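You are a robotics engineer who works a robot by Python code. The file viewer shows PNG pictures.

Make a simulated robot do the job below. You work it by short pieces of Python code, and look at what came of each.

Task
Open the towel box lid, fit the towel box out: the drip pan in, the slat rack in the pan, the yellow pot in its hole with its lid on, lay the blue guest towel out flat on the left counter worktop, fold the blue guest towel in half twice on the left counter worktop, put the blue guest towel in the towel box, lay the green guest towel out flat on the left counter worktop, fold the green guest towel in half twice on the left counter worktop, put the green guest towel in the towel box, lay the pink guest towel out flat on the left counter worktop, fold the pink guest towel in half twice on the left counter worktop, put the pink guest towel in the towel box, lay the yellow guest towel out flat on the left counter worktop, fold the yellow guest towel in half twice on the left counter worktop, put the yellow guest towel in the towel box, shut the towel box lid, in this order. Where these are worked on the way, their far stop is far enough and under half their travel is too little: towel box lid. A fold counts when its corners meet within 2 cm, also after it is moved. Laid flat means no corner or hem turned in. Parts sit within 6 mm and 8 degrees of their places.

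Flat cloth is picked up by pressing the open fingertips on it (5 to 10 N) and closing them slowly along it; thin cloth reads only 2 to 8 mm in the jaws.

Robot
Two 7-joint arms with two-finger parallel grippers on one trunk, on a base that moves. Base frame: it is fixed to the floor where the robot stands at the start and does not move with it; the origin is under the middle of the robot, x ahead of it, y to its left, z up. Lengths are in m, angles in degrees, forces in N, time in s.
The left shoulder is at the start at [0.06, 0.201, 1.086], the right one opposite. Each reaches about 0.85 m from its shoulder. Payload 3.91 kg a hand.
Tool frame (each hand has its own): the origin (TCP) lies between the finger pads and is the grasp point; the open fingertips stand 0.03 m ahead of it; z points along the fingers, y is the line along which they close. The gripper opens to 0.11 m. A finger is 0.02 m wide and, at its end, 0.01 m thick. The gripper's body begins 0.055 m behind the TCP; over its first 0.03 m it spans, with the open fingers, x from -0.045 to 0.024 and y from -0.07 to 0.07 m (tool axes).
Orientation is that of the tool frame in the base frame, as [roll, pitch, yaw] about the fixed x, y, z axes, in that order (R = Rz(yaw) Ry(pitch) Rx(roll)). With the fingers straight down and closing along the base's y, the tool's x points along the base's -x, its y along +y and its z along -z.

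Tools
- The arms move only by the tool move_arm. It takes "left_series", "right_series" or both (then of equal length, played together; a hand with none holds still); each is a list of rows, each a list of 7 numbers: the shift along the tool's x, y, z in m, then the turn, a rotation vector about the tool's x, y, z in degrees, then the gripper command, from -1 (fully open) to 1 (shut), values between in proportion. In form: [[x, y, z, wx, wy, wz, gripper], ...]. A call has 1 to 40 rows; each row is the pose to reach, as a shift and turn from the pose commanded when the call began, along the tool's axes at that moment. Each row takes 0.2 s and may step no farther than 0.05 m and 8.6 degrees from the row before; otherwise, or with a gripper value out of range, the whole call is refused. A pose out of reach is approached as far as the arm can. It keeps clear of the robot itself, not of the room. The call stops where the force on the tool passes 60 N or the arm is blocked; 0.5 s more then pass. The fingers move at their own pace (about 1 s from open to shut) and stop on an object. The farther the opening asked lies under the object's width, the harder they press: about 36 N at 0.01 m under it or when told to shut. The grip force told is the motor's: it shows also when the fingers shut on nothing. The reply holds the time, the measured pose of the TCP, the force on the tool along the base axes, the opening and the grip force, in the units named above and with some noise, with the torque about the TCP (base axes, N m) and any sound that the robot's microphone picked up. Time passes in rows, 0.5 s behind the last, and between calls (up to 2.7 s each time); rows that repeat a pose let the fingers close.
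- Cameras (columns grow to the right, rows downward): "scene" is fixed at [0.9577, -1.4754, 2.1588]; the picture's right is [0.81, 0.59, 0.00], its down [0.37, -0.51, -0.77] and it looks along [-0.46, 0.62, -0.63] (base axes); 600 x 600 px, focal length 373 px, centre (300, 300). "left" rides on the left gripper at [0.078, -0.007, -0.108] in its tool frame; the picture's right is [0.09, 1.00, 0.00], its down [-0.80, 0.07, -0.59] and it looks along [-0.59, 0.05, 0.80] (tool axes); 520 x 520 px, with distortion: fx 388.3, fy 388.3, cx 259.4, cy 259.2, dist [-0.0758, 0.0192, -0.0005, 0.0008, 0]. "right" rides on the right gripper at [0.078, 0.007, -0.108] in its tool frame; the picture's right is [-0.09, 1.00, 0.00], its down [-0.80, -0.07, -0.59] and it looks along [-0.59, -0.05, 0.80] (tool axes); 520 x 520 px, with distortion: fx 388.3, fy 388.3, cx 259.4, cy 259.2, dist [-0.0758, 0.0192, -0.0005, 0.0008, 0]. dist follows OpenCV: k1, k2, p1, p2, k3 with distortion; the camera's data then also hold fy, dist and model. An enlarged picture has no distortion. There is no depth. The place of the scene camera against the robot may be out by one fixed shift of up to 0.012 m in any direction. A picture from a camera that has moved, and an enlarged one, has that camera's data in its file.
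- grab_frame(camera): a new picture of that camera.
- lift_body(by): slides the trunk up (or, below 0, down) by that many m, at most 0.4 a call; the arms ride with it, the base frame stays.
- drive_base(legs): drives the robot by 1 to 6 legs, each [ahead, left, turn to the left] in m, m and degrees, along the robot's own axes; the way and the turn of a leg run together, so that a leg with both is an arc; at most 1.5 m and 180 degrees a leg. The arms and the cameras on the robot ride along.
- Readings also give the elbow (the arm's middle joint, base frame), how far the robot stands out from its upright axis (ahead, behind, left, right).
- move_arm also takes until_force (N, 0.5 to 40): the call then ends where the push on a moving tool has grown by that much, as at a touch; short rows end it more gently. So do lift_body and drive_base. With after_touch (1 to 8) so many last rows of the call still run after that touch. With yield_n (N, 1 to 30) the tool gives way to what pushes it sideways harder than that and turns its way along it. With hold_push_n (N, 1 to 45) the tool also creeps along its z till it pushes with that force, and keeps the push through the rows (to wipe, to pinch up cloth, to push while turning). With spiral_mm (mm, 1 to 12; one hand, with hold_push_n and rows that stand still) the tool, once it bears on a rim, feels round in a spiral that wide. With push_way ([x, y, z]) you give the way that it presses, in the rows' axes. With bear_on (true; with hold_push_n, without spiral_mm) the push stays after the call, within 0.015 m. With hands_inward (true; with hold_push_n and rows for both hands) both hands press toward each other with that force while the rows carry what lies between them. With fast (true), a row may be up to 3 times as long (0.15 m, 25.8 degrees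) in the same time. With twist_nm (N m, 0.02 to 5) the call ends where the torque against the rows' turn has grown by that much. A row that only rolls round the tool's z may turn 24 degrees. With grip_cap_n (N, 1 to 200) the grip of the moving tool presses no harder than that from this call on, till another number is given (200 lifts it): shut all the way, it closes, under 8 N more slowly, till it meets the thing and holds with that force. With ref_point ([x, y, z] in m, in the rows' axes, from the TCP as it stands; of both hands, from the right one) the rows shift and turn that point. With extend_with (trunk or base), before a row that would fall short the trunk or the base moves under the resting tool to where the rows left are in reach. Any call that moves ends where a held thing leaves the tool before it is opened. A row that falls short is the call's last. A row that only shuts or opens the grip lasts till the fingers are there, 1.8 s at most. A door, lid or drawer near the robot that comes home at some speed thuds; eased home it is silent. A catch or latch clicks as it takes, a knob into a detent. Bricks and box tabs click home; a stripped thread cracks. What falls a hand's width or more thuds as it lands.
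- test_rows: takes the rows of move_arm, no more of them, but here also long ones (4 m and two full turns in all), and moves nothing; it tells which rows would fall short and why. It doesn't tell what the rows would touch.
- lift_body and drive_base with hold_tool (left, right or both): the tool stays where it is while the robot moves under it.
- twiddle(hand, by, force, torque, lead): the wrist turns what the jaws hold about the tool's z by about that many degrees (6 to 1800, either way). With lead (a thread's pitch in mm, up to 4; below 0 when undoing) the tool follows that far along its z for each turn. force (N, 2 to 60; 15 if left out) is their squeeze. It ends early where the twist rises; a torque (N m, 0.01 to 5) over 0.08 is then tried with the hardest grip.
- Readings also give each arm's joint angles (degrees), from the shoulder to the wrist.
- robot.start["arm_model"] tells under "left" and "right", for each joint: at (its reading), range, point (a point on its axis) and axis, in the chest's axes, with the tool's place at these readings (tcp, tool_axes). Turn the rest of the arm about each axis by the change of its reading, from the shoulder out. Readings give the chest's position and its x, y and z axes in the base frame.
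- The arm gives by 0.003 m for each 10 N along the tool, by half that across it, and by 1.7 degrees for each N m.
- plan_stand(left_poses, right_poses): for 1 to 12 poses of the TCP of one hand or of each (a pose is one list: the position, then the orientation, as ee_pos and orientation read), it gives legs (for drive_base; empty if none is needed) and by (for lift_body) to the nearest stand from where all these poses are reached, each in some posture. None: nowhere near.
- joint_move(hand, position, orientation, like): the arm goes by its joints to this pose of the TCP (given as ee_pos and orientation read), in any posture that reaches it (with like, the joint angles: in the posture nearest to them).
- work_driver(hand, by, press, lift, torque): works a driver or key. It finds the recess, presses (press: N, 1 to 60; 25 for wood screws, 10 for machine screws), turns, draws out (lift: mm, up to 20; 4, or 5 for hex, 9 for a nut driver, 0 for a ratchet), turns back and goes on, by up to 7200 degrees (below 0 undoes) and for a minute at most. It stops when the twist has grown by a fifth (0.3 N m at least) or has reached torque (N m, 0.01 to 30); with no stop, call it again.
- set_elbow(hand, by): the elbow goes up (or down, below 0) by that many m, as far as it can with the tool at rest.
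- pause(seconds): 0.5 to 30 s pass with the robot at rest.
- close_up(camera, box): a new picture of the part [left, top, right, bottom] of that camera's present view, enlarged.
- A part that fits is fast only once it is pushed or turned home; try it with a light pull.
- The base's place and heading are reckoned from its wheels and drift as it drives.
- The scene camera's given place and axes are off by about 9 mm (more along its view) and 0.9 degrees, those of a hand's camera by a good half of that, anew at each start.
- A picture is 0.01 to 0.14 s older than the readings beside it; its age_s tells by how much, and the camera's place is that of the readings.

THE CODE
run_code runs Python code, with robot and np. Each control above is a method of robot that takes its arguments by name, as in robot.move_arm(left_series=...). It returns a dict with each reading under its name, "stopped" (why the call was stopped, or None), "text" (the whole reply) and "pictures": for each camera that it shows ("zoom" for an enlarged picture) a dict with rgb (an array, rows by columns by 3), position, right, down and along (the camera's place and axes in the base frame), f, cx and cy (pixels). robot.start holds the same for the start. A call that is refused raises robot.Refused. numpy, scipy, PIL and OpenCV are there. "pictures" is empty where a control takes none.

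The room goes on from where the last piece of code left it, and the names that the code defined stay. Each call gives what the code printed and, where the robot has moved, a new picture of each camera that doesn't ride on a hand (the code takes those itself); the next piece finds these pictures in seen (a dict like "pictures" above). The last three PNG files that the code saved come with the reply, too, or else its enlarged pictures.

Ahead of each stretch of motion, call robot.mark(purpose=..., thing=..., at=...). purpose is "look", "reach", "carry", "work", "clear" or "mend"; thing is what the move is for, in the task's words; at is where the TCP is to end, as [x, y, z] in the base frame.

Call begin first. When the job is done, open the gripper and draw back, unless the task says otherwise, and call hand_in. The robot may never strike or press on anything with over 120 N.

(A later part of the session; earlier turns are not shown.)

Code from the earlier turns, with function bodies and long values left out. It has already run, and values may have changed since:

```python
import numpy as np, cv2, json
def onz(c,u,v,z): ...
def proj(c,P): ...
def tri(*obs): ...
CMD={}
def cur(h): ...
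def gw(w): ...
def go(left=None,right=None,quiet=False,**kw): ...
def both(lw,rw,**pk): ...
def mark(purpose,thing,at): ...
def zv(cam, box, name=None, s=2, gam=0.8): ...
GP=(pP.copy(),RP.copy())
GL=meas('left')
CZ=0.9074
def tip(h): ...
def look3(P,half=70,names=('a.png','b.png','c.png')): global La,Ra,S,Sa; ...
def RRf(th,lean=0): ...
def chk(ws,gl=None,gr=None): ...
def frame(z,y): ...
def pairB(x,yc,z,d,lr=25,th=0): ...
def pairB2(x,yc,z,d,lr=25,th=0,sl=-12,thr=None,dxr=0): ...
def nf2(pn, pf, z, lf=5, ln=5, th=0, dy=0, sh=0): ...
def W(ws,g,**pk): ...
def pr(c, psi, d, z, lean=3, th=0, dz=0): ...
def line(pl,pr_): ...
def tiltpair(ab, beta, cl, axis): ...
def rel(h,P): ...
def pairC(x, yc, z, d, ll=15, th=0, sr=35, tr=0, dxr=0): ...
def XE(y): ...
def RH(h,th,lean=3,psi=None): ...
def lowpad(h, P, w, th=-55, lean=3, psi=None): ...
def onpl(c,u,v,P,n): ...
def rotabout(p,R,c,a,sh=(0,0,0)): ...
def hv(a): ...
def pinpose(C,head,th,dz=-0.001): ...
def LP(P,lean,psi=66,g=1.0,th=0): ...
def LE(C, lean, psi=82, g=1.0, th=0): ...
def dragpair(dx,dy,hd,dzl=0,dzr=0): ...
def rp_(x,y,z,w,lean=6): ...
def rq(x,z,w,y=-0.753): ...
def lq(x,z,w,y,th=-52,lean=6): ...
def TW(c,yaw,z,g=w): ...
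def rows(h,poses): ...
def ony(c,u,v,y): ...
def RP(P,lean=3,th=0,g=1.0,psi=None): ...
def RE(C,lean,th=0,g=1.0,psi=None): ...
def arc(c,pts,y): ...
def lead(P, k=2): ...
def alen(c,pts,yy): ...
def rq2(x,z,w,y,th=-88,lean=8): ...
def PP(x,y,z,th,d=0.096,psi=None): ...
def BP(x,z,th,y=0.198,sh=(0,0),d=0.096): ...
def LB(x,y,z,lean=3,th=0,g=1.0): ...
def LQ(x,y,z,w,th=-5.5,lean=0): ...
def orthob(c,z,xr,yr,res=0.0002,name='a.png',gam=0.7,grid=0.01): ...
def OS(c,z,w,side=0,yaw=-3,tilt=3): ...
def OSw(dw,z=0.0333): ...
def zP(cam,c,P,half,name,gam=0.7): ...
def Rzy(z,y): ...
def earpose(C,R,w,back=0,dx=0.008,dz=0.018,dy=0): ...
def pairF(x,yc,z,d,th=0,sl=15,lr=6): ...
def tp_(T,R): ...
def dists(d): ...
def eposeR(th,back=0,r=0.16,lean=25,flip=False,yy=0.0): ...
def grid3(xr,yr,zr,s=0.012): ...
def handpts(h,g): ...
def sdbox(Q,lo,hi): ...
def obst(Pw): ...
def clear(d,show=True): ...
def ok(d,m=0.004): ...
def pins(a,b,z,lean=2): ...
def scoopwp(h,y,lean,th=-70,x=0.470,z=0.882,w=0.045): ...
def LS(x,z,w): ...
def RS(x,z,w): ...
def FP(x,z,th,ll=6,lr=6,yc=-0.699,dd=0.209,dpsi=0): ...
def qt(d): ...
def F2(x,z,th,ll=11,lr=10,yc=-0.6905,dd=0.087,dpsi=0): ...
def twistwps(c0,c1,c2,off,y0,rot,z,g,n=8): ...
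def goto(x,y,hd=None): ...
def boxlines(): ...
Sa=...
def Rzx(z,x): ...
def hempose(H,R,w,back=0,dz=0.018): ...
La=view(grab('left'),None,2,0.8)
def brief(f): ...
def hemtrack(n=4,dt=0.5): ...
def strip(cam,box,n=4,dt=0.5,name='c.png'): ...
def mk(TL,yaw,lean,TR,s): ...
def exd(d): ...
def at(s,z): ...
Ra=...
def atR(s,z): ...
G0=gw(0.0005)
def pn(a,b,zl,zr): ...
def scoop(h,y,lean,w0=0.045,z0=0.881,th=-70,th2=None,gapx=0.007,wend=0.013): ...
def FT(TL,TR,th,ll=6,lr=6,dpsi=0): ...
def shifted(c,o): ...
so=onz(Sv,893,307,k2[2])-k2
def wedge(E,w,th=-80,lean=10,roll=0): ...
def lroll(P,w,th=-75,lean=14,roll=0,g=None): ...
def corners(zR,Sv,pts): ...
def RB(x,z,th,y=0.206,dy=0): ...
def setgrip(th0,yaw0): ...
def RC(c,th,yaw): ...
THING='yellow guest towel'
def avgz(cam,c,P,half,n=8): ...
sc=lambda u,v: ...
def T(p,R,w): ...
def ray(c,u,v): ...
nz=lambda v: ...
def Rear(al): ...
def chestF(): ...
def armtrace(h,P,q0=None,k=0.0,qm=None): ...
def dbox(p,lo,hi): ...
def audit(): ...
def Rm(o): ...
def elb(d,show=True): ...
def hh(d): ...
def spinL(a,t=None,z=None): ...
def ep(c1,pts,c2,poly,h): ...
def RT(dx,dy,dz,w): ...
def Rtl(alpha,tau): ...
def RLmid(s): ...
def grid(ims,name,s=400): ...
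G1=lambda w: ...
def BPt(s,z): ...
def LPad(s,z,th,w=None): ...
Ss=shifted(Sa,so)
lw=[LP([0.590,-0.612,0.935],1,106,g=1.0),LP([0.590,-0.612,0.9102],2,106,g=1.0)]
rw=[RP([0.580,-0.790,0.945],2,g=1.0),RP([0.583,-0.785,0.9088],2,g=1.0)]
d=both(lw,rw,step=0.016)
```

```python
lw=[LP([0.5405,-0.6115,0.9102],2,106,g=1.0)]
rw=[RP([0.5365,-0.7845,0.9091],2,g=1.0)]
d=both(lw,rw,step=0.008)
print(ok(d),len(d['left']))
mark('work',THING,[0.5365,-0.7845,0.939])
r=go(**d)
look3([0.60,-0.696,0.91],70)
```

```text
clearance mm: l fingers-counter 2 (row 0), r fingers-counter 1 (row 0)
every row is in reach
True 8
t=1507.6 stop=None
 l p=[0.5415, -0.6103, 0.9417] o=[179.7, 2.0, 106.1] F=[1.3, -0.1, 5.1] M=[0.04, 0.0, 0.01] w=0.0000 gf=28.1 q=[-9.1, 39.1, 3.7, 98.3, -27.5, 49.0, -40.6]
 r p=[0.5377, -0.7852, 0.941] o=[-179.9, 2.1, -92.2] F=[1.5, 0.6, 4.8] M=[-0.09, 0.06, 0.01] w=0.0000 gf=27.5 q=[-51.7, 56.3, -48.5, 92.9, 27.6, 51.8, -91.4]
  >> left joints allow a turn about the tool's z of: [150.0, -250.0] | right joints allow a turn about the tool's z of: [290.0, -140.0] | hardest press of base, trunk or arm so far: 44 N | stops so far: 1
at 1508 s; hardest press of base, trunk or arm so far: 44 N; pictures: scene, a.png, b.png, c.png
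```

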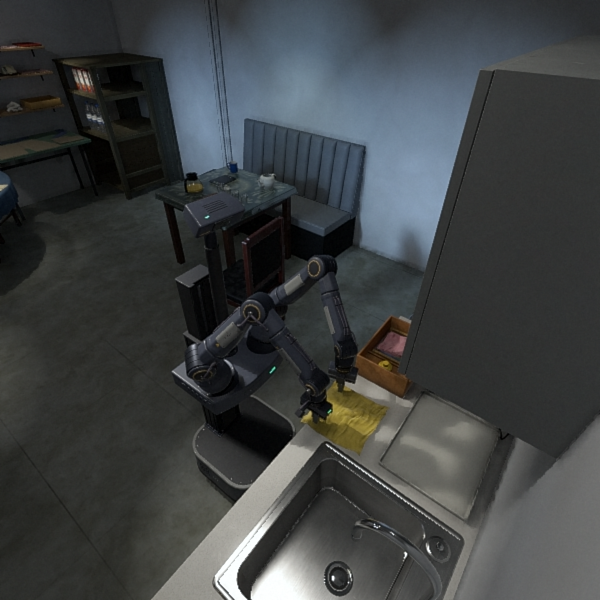

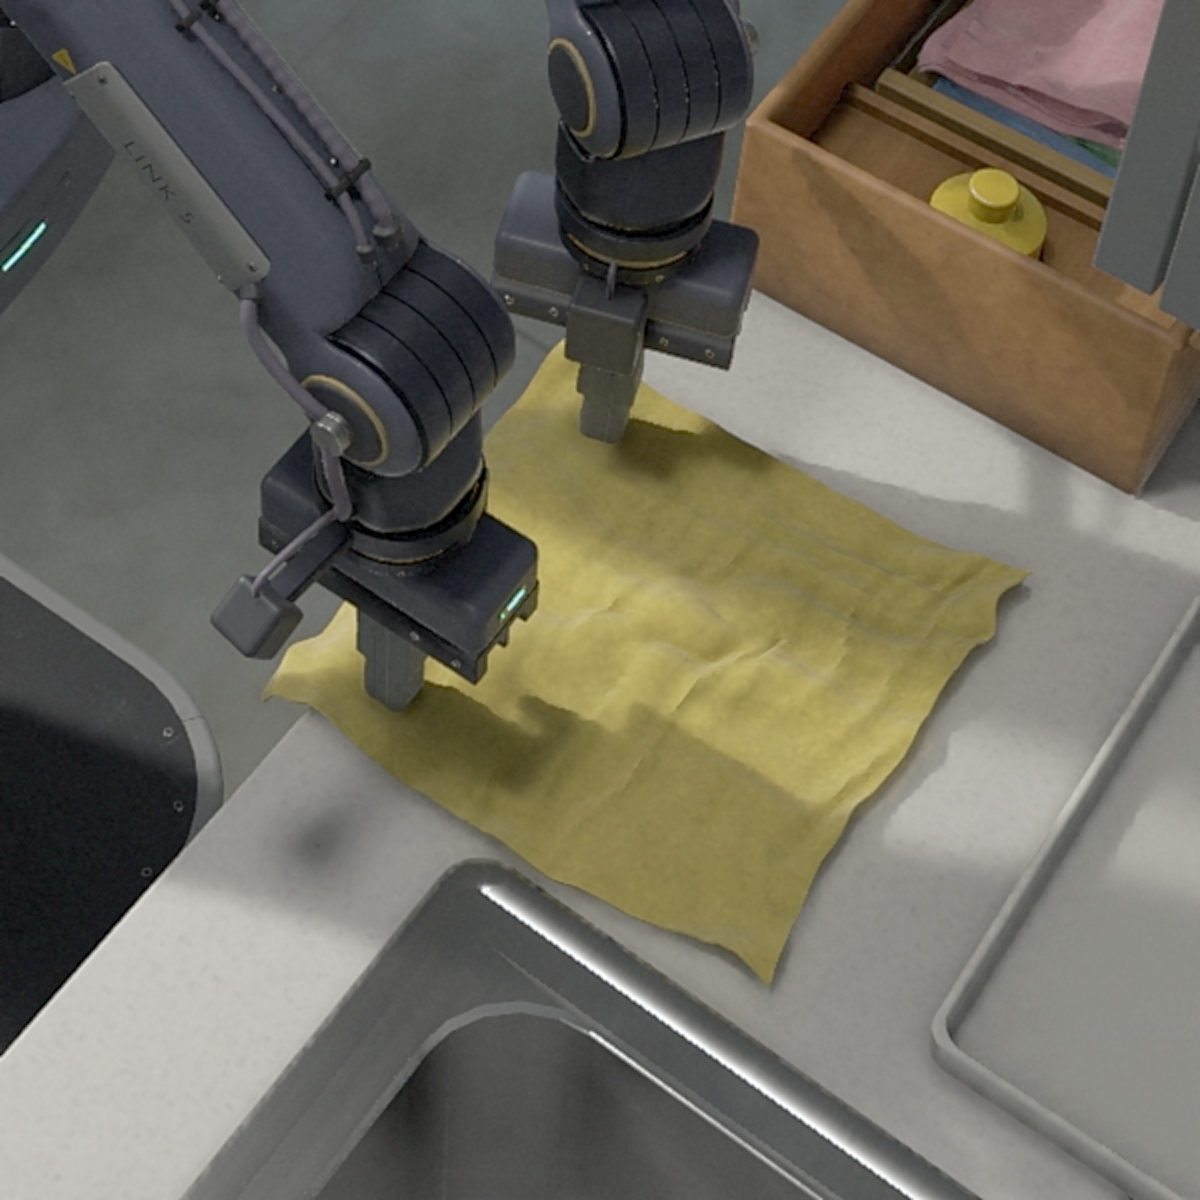

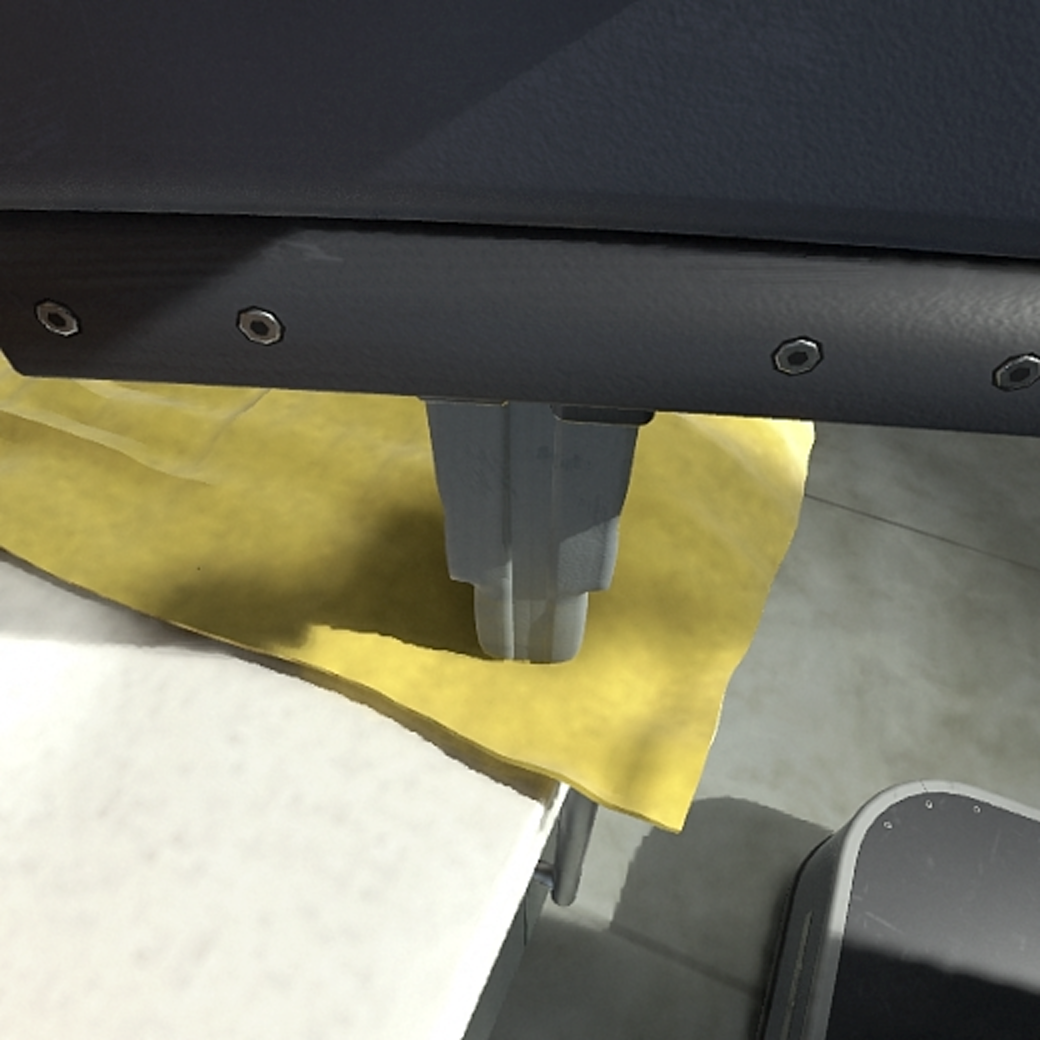

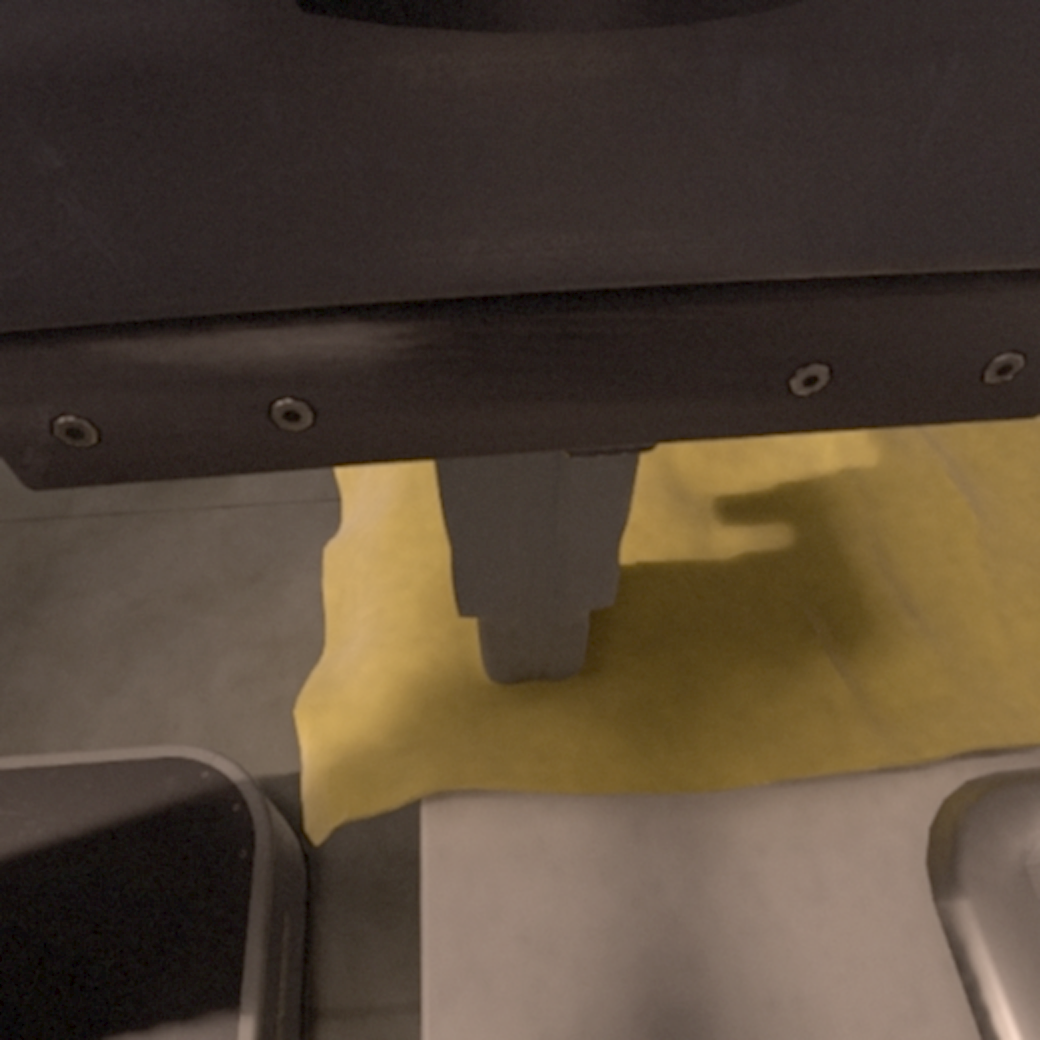

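```python
Ss=shifted(Sa,so)
print('NL',tri((La,681,831),(Ss,562,342)), onz(La,681,831,0.915),onz(La,681,831,0.92))
print('NR',tri((Ra,315,845),(Ss,262,699)))
for n,(u,v) in dict(FL=(1029,571),FR=(770,987)).items():
    print(n,onz(Ss,u,v,0.911).round(4))
print('L edge at counter',onz(La,560,782,0.915),'R edge',onz(Ra,420,798,0.911))
yl,yr=-0.5875,-0.803
lw=[LP([0.535,-0.610,0.940],4,103,g=1.0), lowpad('left',[0.500,-0.600,0.955],0.03,-22,12), lowpad('left',[0.466,-0.590,0.925],0.05,-50,16), scoopwp('left',yl,16,x=0.466,z=0.884,w=0.056)]
rw=[RP([0.531,-0.786,0.940],3,g=1.0), lowpad('right',[0.495,-0.795,0.955],0.03,-22,7), lowpad('right',[0.459,-0.802,0.923],0.05,-50,10), scoopwp('right',yr,10,x=0.459,z=0.879,w=0.052)]
d=both(lw,rw,step=0.03)
print(ok(d),elb(d),hh(d),len(d['left']))
for h in ('left','right'):
    print([ (np.round(p+0.03*R[:,2],3).tolist(),round(g,2)) for p,R,g in d[h]])
```

```text
NL (array([ 0.5007, -0.5823,  0.9084]), [0.0018, 0.0018]) [ 0.5029 -0.5795  0.915 ] [ 0.5034 -0.5777  0.92  ]
NR (array([ 0.4861, -0.8099,  0.8777]), [0.0009, 0.0009])
FL [ 0.7387 -0.5681  0.911 ]
FR [ 0.7406 -0.8112  0.911 ]
L edge at counter [ 0.5249 -0.5802  0.915 ] R edge [ 0.5134 -0.8135  0.911 ]
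Traceback (most recent call last):
  File "code756", line 10, in <module>
    d=both(lw,rw,step=0.03)
ValueError: setting an array element with a sequence. The requested array has an inhomogeneous shape after 1 dimensions. The detected shape was (3,) + inhomogeneous part.
at 1508 s; hardest press of base, trunk or arm so far: 44 N; pictures: none, as the robot has not moved
```

```python
E=onz(Ra,420,798,0.910)
for z in (0.91,0.905,0.90,0.895,0.89,0.88):
    P=onz(Ra,315,845,z); print(z,P.round(4),np.linalg.norm(P-E).round(4),np.round(proj(Ss,P)))
for w in scoopwp('left',yl,16,x=0.466,z=0.884,w=0.056): print(np.round(w[0]+0.03*w[1][:,2],4),np.round(w[1][:,2],2),round(w[2],2))
for w in scoop('left',yl,16,w0=0.056,z0=0.884): print(np.round(w[0]+0.03*w[1][:,2],4),np.round(w[1][:,2],2),round(w[2],2))
for w in scoop('right',yr,10,w0=0.052,z0=0.879): print(np.round(w[0]+0.03*w[1][:,2],4),np.round(w[1][:,2],2),round(w[2],2))
```

```text
0.91 [ 0.4941 -0.8194  0.91  ] 0.0202 [267. 683.]
0.905 [ 0.493  -0.8179  0.905 ] 0.0214 [266. 685.]
0.9 [ 0.4919 -0.8163  0.9   ] 0.0239 [266. 688.]
0.895 [ 0.4908 -0.8148  0.895 ] 0.0271 [266. 690.]
0.89 [ 0.4896 -0.8132  0.89  ] 0.031 [266. 693.]
0.88 [ 0.4874 -0.8101  0.88  ] 0.0398 [266. 698.]
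[ 0.5405 -0.6115  0.9402] [ 0.01 -0.03 -1.  ] 1.0
[ 0.4973 -0.588   0.9536] [ 0.54 -0.3  -0.79] 0.45
[ 0.4681 -0.588   0.9247] [ 0.84 -0.31 -0.45] -0.02
[ 0.4756 -0.5879  0.9103] [ 0.89 -0.31 -0.33] -0.02
[ 0.5151 -0.5879  0.9103] [ 0.89 -0.31 -0.33] -0.02
[ 0.5291 -0.5879  0.9133] [ 0.89 -0.31 -0.33] -0.02
[ 0.5264 -0.5877  0.9132] [ 0.89 -0.31 -0.33] 0.37
[ 0.5228 -0.5876  0.9151] [ 0.89 -0.31 -0.33] 0.76
[ 0.5054 -0.8033  0.9034] [ 0.93  0.14 -0.34] 0.05
[ 0.5194 -0.8033  0.9064] [ 0.93  0.14 -0.34] 0.05
[ 0.517  -0.8032  0.9123] [ 0.93  0.14 -0.34] 0.41
[ 0.5137 -0.8031  0.9151] [ 0.93  0.14 -0.34] 0.76
at 1508 s; hardest press of base, trunk or arm so far: 44 N; pictures: none, as the robot has not moved
```

```python
yl,yr=-0.592,-0.803
lw=scoopwp('left',yl,16,x=0.468,z=0.884,w=0.052)
rw=scoopwp('right',yr,10,x=0.461,z=0.878,w=0.052)
d=both(lw,rw,step=0.03)
a=[ok(d),elb(d),hh(d)]; print(a,len(d['left']))
if all(a):
    mark('reach',THING,d['right'][-1][0])
    r=go(**d)
    look3([0.56,-0.696,0.91],60)
```

```text
clearance mm: l fingers-counter 20 (row 0), r fingers-counter 18 (row 0)
every row is in reach
left arm clear 126 mm (box, row 0) q end [ -23.   67.  -35.  149.  -14. -101.  -79.] elbow [array([ 0.4 , -0.62,  1.25]), array([ 0.41, -0.6 ,  1.25])]
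right arm clear 199 mm (counter, row 0) q end [-33.  67. -11. 145.  20. -94. -86.] elbow [array([ 0.42, -0.96,  1.21]), array([ 0.37, -0.82,  1.27])]
hands apart 69 mm (row 0)
[True, np.True_, np.True_] 14
t=1512.0 stop=None
 l p=[0.4511, -0.5828, 0.9183] o=[109.6, 5.4, 72.9] F=[0.5, 0.4, 0.6] M=[0.0, 0.09, -0.06] w=0.0518 gf=0.0 q=[-26.5, 68.9, -38.0, 149.3, -12.5, -102.0, -74.9]
 r p=[0.4422, -0.8072, 0.9122] o=[-109.7, 3.2, -82.7] F=[1.0, 0.8, -0.8] M=[-0.02, -0.02, -0.1] w=0.0526 gf=0.0 q=[-5.4, 67.9, 11.9, 145.3, 10.8, -102.1, -113.3]
  >> left joints allow a turn about the tool's z of: [90.0, -360.0] | right joints allow a turn about the tool's z of: [190.0, -110.0] | hardest press of base, trunk or arm so far: 44 N | stops so far: 1
at 1512 s; hardest press of base, trunk or arm so far: 44 N; pictures: scene, a.png, b.png, c.png
```

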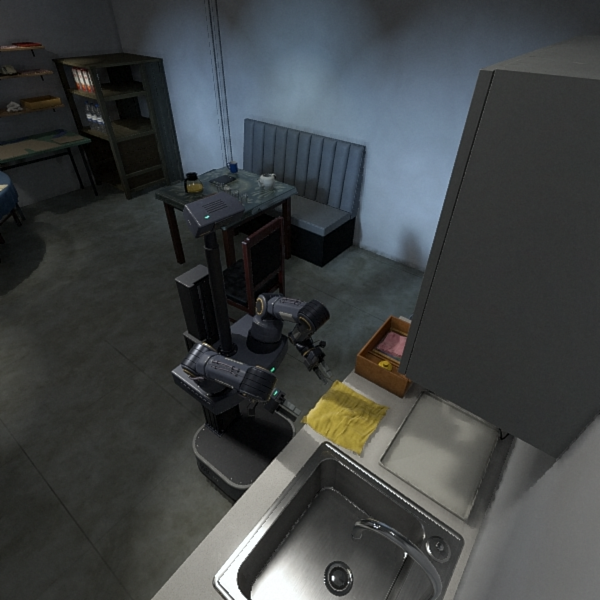

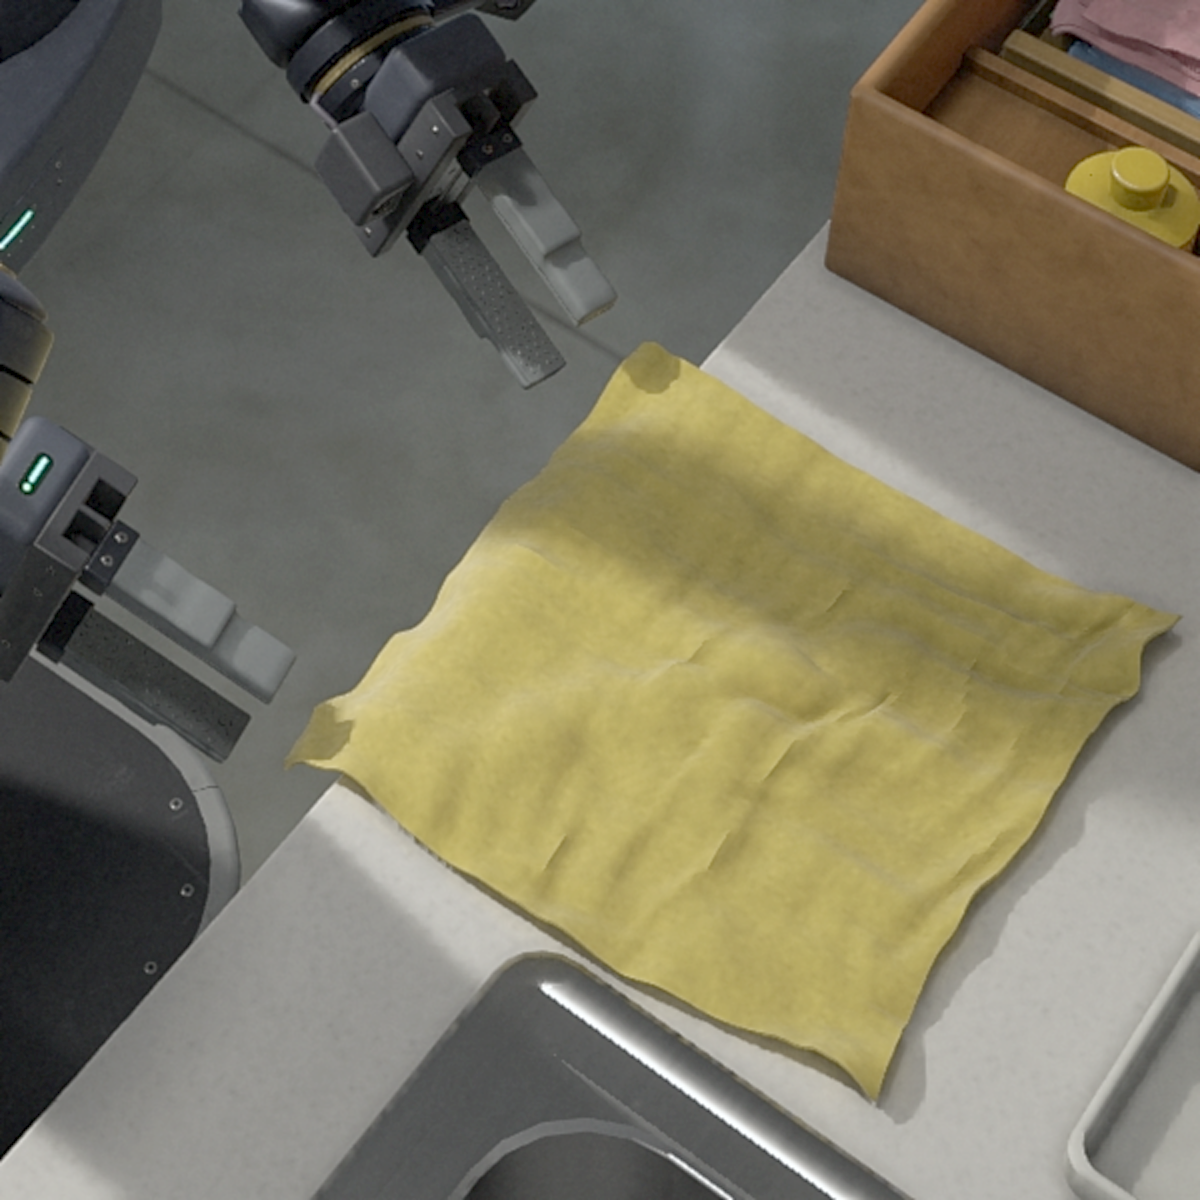

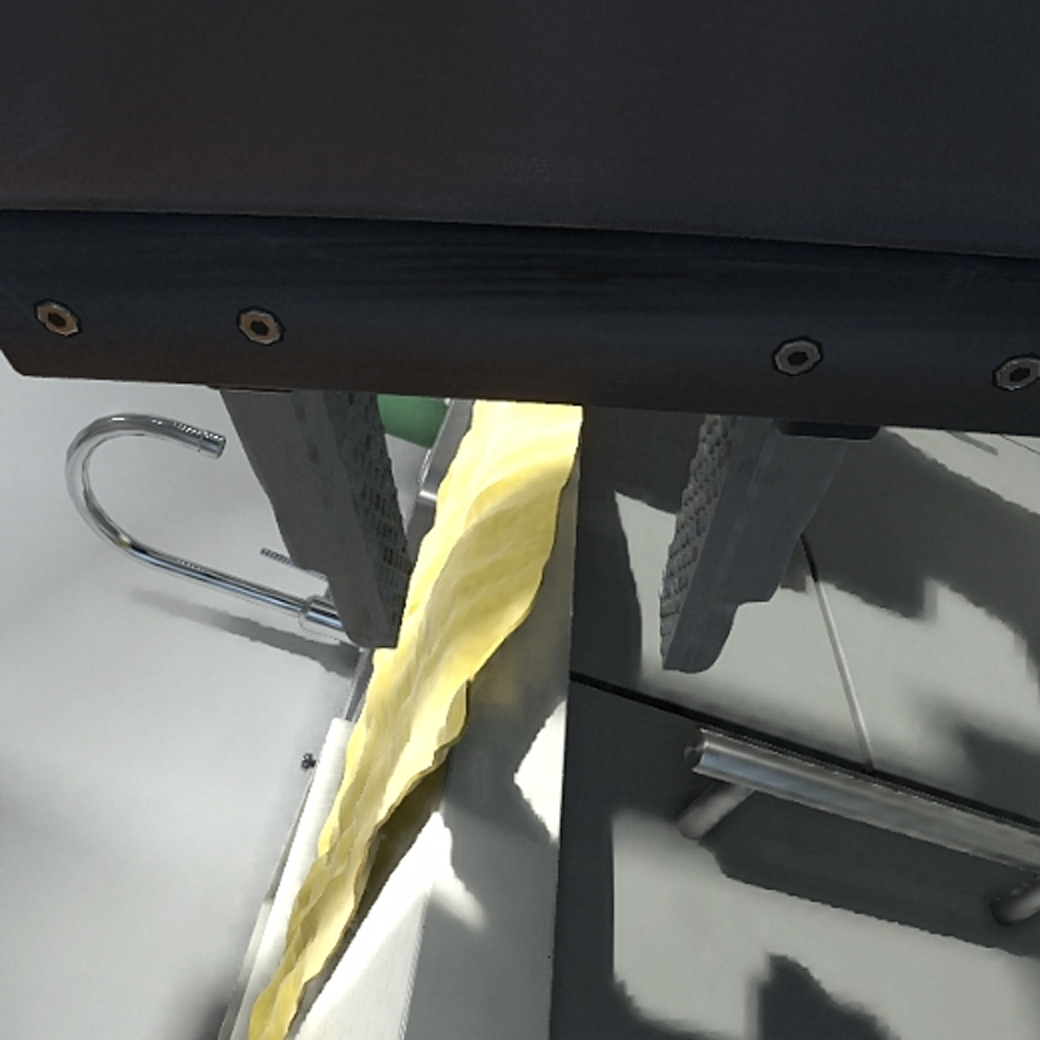

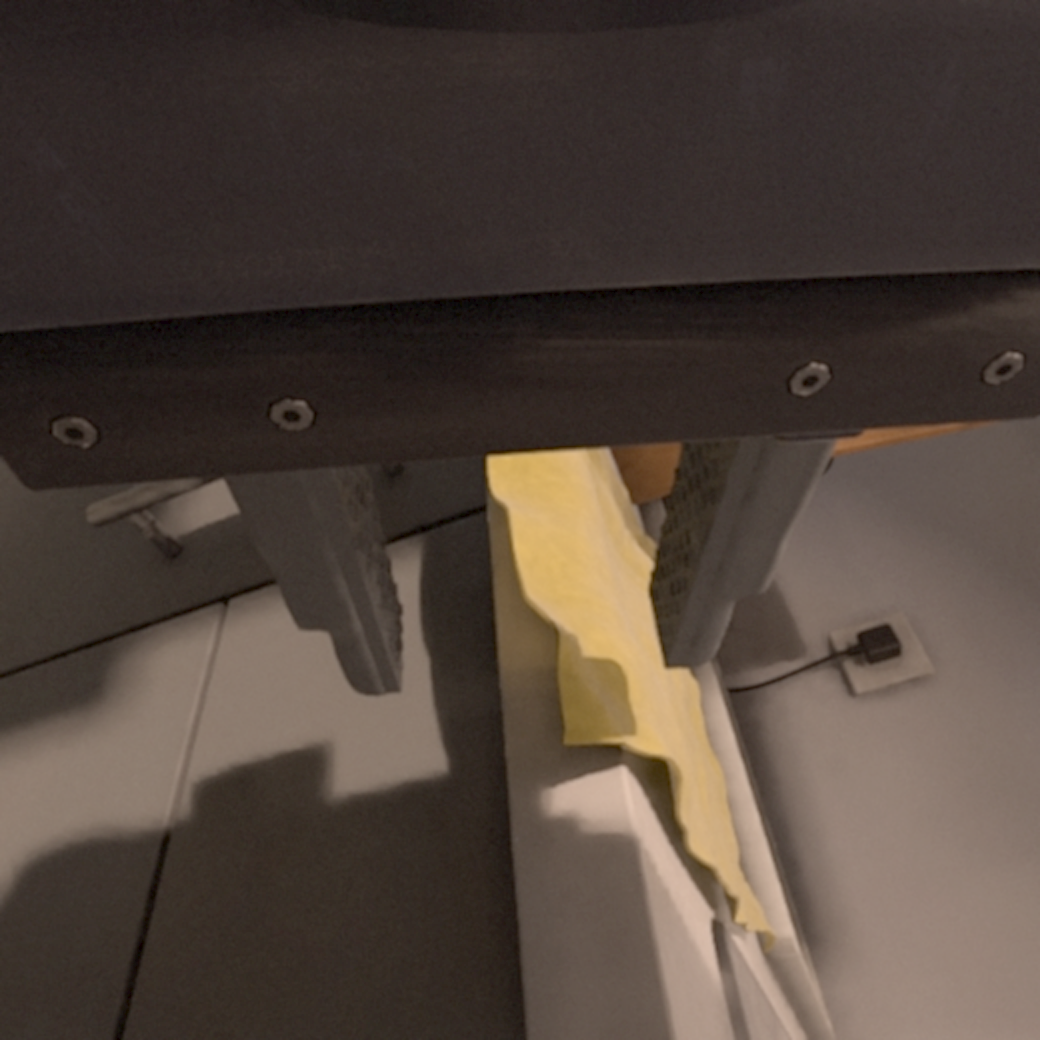

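```python
Ss=shifted(Sa,so)
print('NL',tri((La,464,734),(Ss,646,342)))
print('NR',tri((Ra,566,744),(Ss,286,767)))
print('hemR',tri((Ra,560,632),(Ss,320,705)))
for n,(u,v) in dict(FL=(1181,616),FR=(875,1102)).items():
    print(n,onz(Ss,u,v,0.912).round(4))
print('FR tri',tri((Ra,771,945),(Ss,875,1102)))
zv('left',[370,600,570,860],'a.png',2,0.8)
zv('right',[480,590,700,820],'b.png',2,0.8)
```

```text
NL (array([ 0.5022, -0.5793,  0.9123]), [0.0004, 0.0004])
NR (array([ 0.4924, -0.8187,  0.8997]), [0.0033, 0.0033])
hemR (array([ 0.4884, -0.7921,  0.9035]), [0.0028, 0.0028])
FL [ 0.7391 -0.5687  0.912 ]
FR [ 0.74   -0.8126  0.912 ]
FR tri (array([ 0.7398, -0.8106,  0.9173]), [0.0043, 0.0043])
at 1512 s; hardest press of base, trunk or arm so far: 44 N; pictures: a.png, b.png
```

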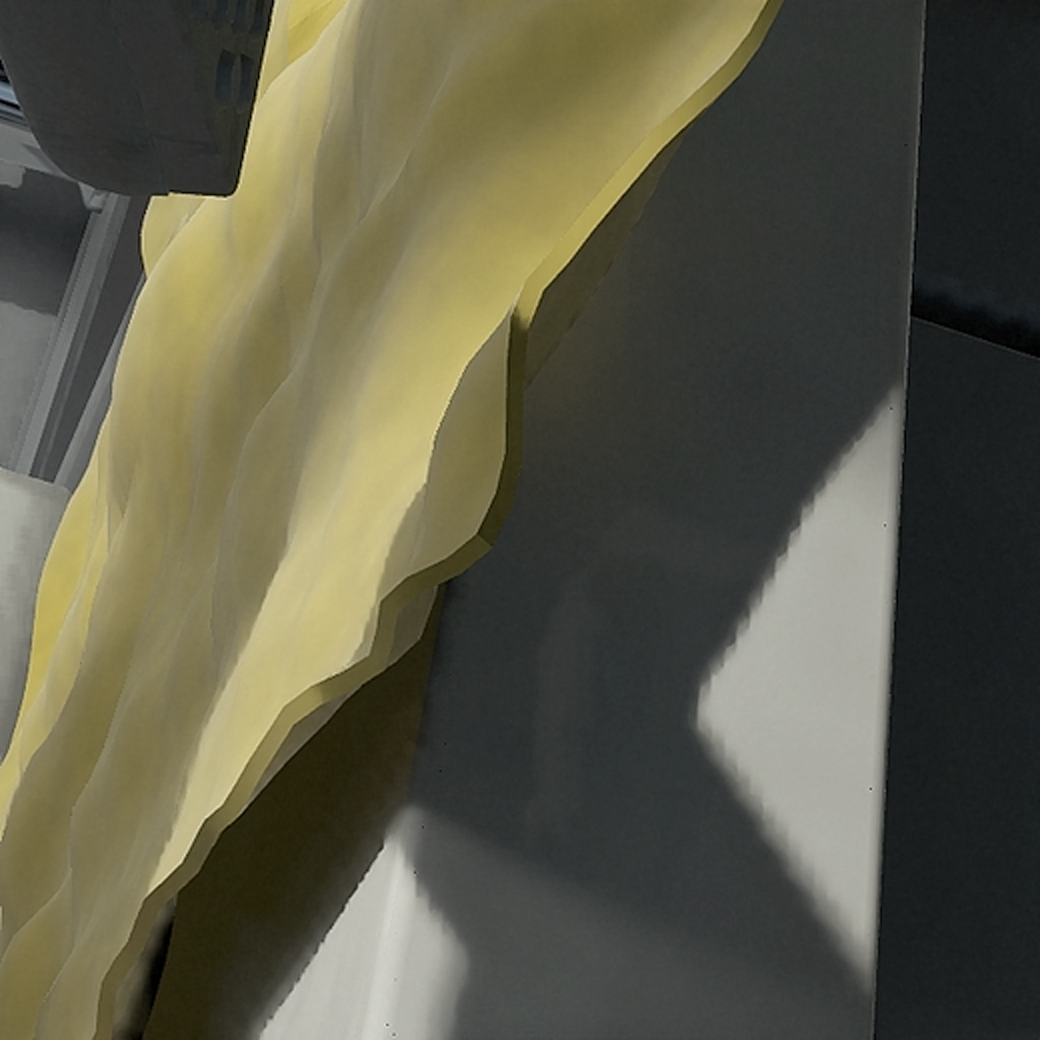

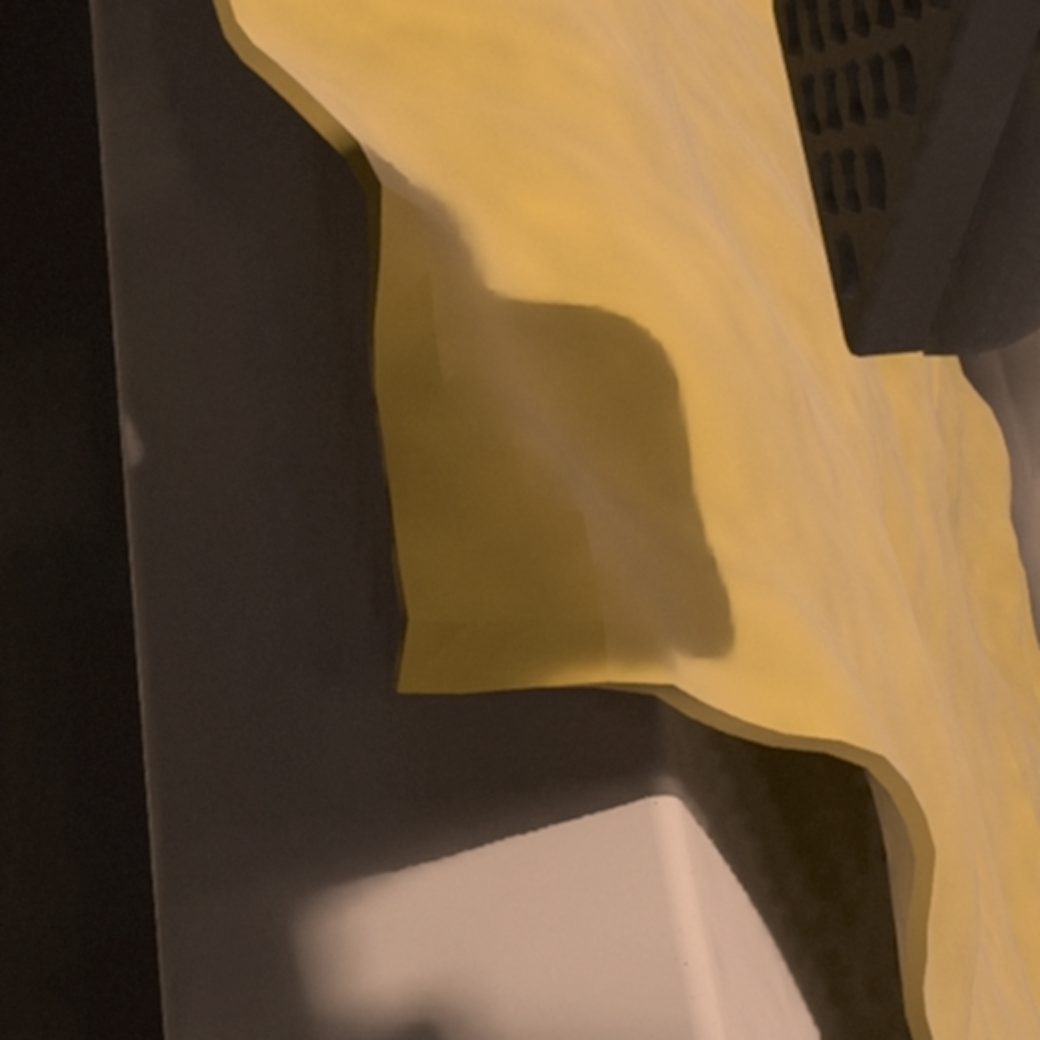

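```python
yl,yr=-0.592,-0.805
lw=scoop('left',yl,16,w0=0.052,z0=0.884)
rw=scoop('right',yr,10,w0=0.052,z0=0.878)
d=both(lw,rw,step=0.014)
d={h:lead(v,1) for h,v in d.items()}
a=[ok(d,0.002),elb(d),hh(d)]; print(a,len(d['left']))
for h in d: print([(np.round(p+0.03*R[:,2],4).tolist(),round(g,2)) for p,R,g in d[h]])
```

```text
clearance mm: l fingers-counter 1 (row 4), r fingers-counter 2 (row 4)
every row is in reach
left arm clear 165 mm (counter, row 4) q end [-26.  61. -39. 142. -16. -89. -75.] elbow [array([ 0.38, -0.61,  1.28]), array([ 0.39, -0.6 ,  1.29])]
right arm clear 181 mm (counter, row 3) q end [ -19.   58.   -2.  140.   13.  -85. -101.] elbow [array([ 0.4 , -0.97,  1.26]), array([ 0.38, -0.91,  1.29])]
hands apart 162 mm (row 0)
[True, np.True_, np.True_] 6
[([0.4844, -0.5923, 0.9084], 0.05), ([0.4968, -0.5923, 0.9084], 0.05), ([0.5077, -0.5923, 0.9086], 0.05), ([0.5216, -0.5923, 0.91], 0.41), ([0.5258, -0.5922, 0.9125], 0.76), ([0.5226, -0.5921, 0.9151], 0.76)]
[([0.4777, -0.8038, 0.9024], 0.05), ([0.4907, -0.8045, 0.9024], 0.05), ([0.5016, -0.8051, 0.9027], 0.05), ([0.5158, -0.8053, 0.905], 0.4), ([0.5169, -0.8052, 0.9116], 0.76), ([0.5136, -0.8051, 0.9151], 0.76)]
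at 1512 s; hardest press of base, trunk or arm so far: 44 N; pictures: scene
```

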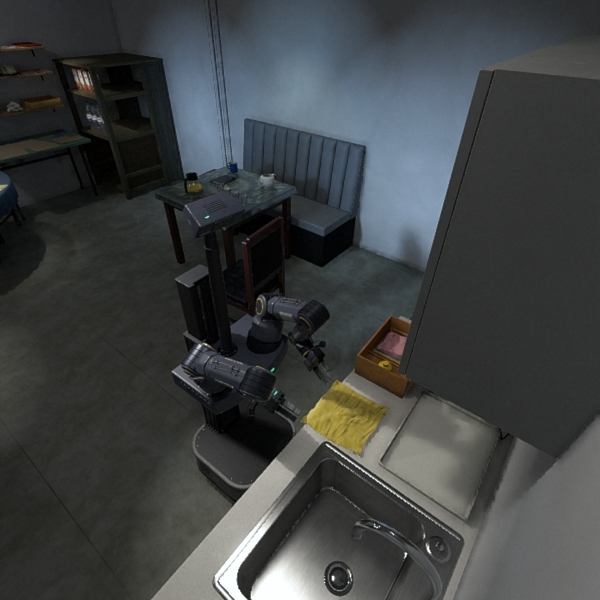

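```python
d=both(lw,rw,step=0.010)
d={h:lead(v,1) for h,v in d.items()}
print(ok(d,0.002),len(d['left']))
mark('reach',THING,d['right'][-1][0])
r=go(**d)
look3([0.56,-0.696,0.91],60)
```

```text
clearance mm: l fingers-counter 2 (row 6), r fingers-counter 3 (row 6)
every row is in reach
True 8
t=1514.2 stop=None
 l p=[0.4965, -0.5829, 0.9251] o=[109.5, 5.3, 72.8] F=[0.4, 0.3, 0.5] M=[0.0, 0.07, -0.05] w=0.0130 gf=0.0 q=[-29.2, 62.7, -41.1, 142.6, -15.1, -89.3, -72.4]
 r p=[0.4853, -0.8091, 0.9248] o=[-109.9, 3.6, -82.8] F=[-2.0, 1.0, -2.3] M=[0.0, 0.06, -0.07] w=0.0130 gf=1.2 q=[-3.6, 59.4, 12.3, 140.3, 10.5, -88.3, -115.1]
  >> left joints allow a turn about the tool's z of: [100.0, -360.0] | right joints allow a turn about the tool's z of: [360.0, -110.0] | hardest press of base, trunk or arm so far: 44 N | stops so far: 1
at 1514 s; hardest press of base, trunk or arm so far: 44 N; pictures: scene, a.png, b.png, c.png
```

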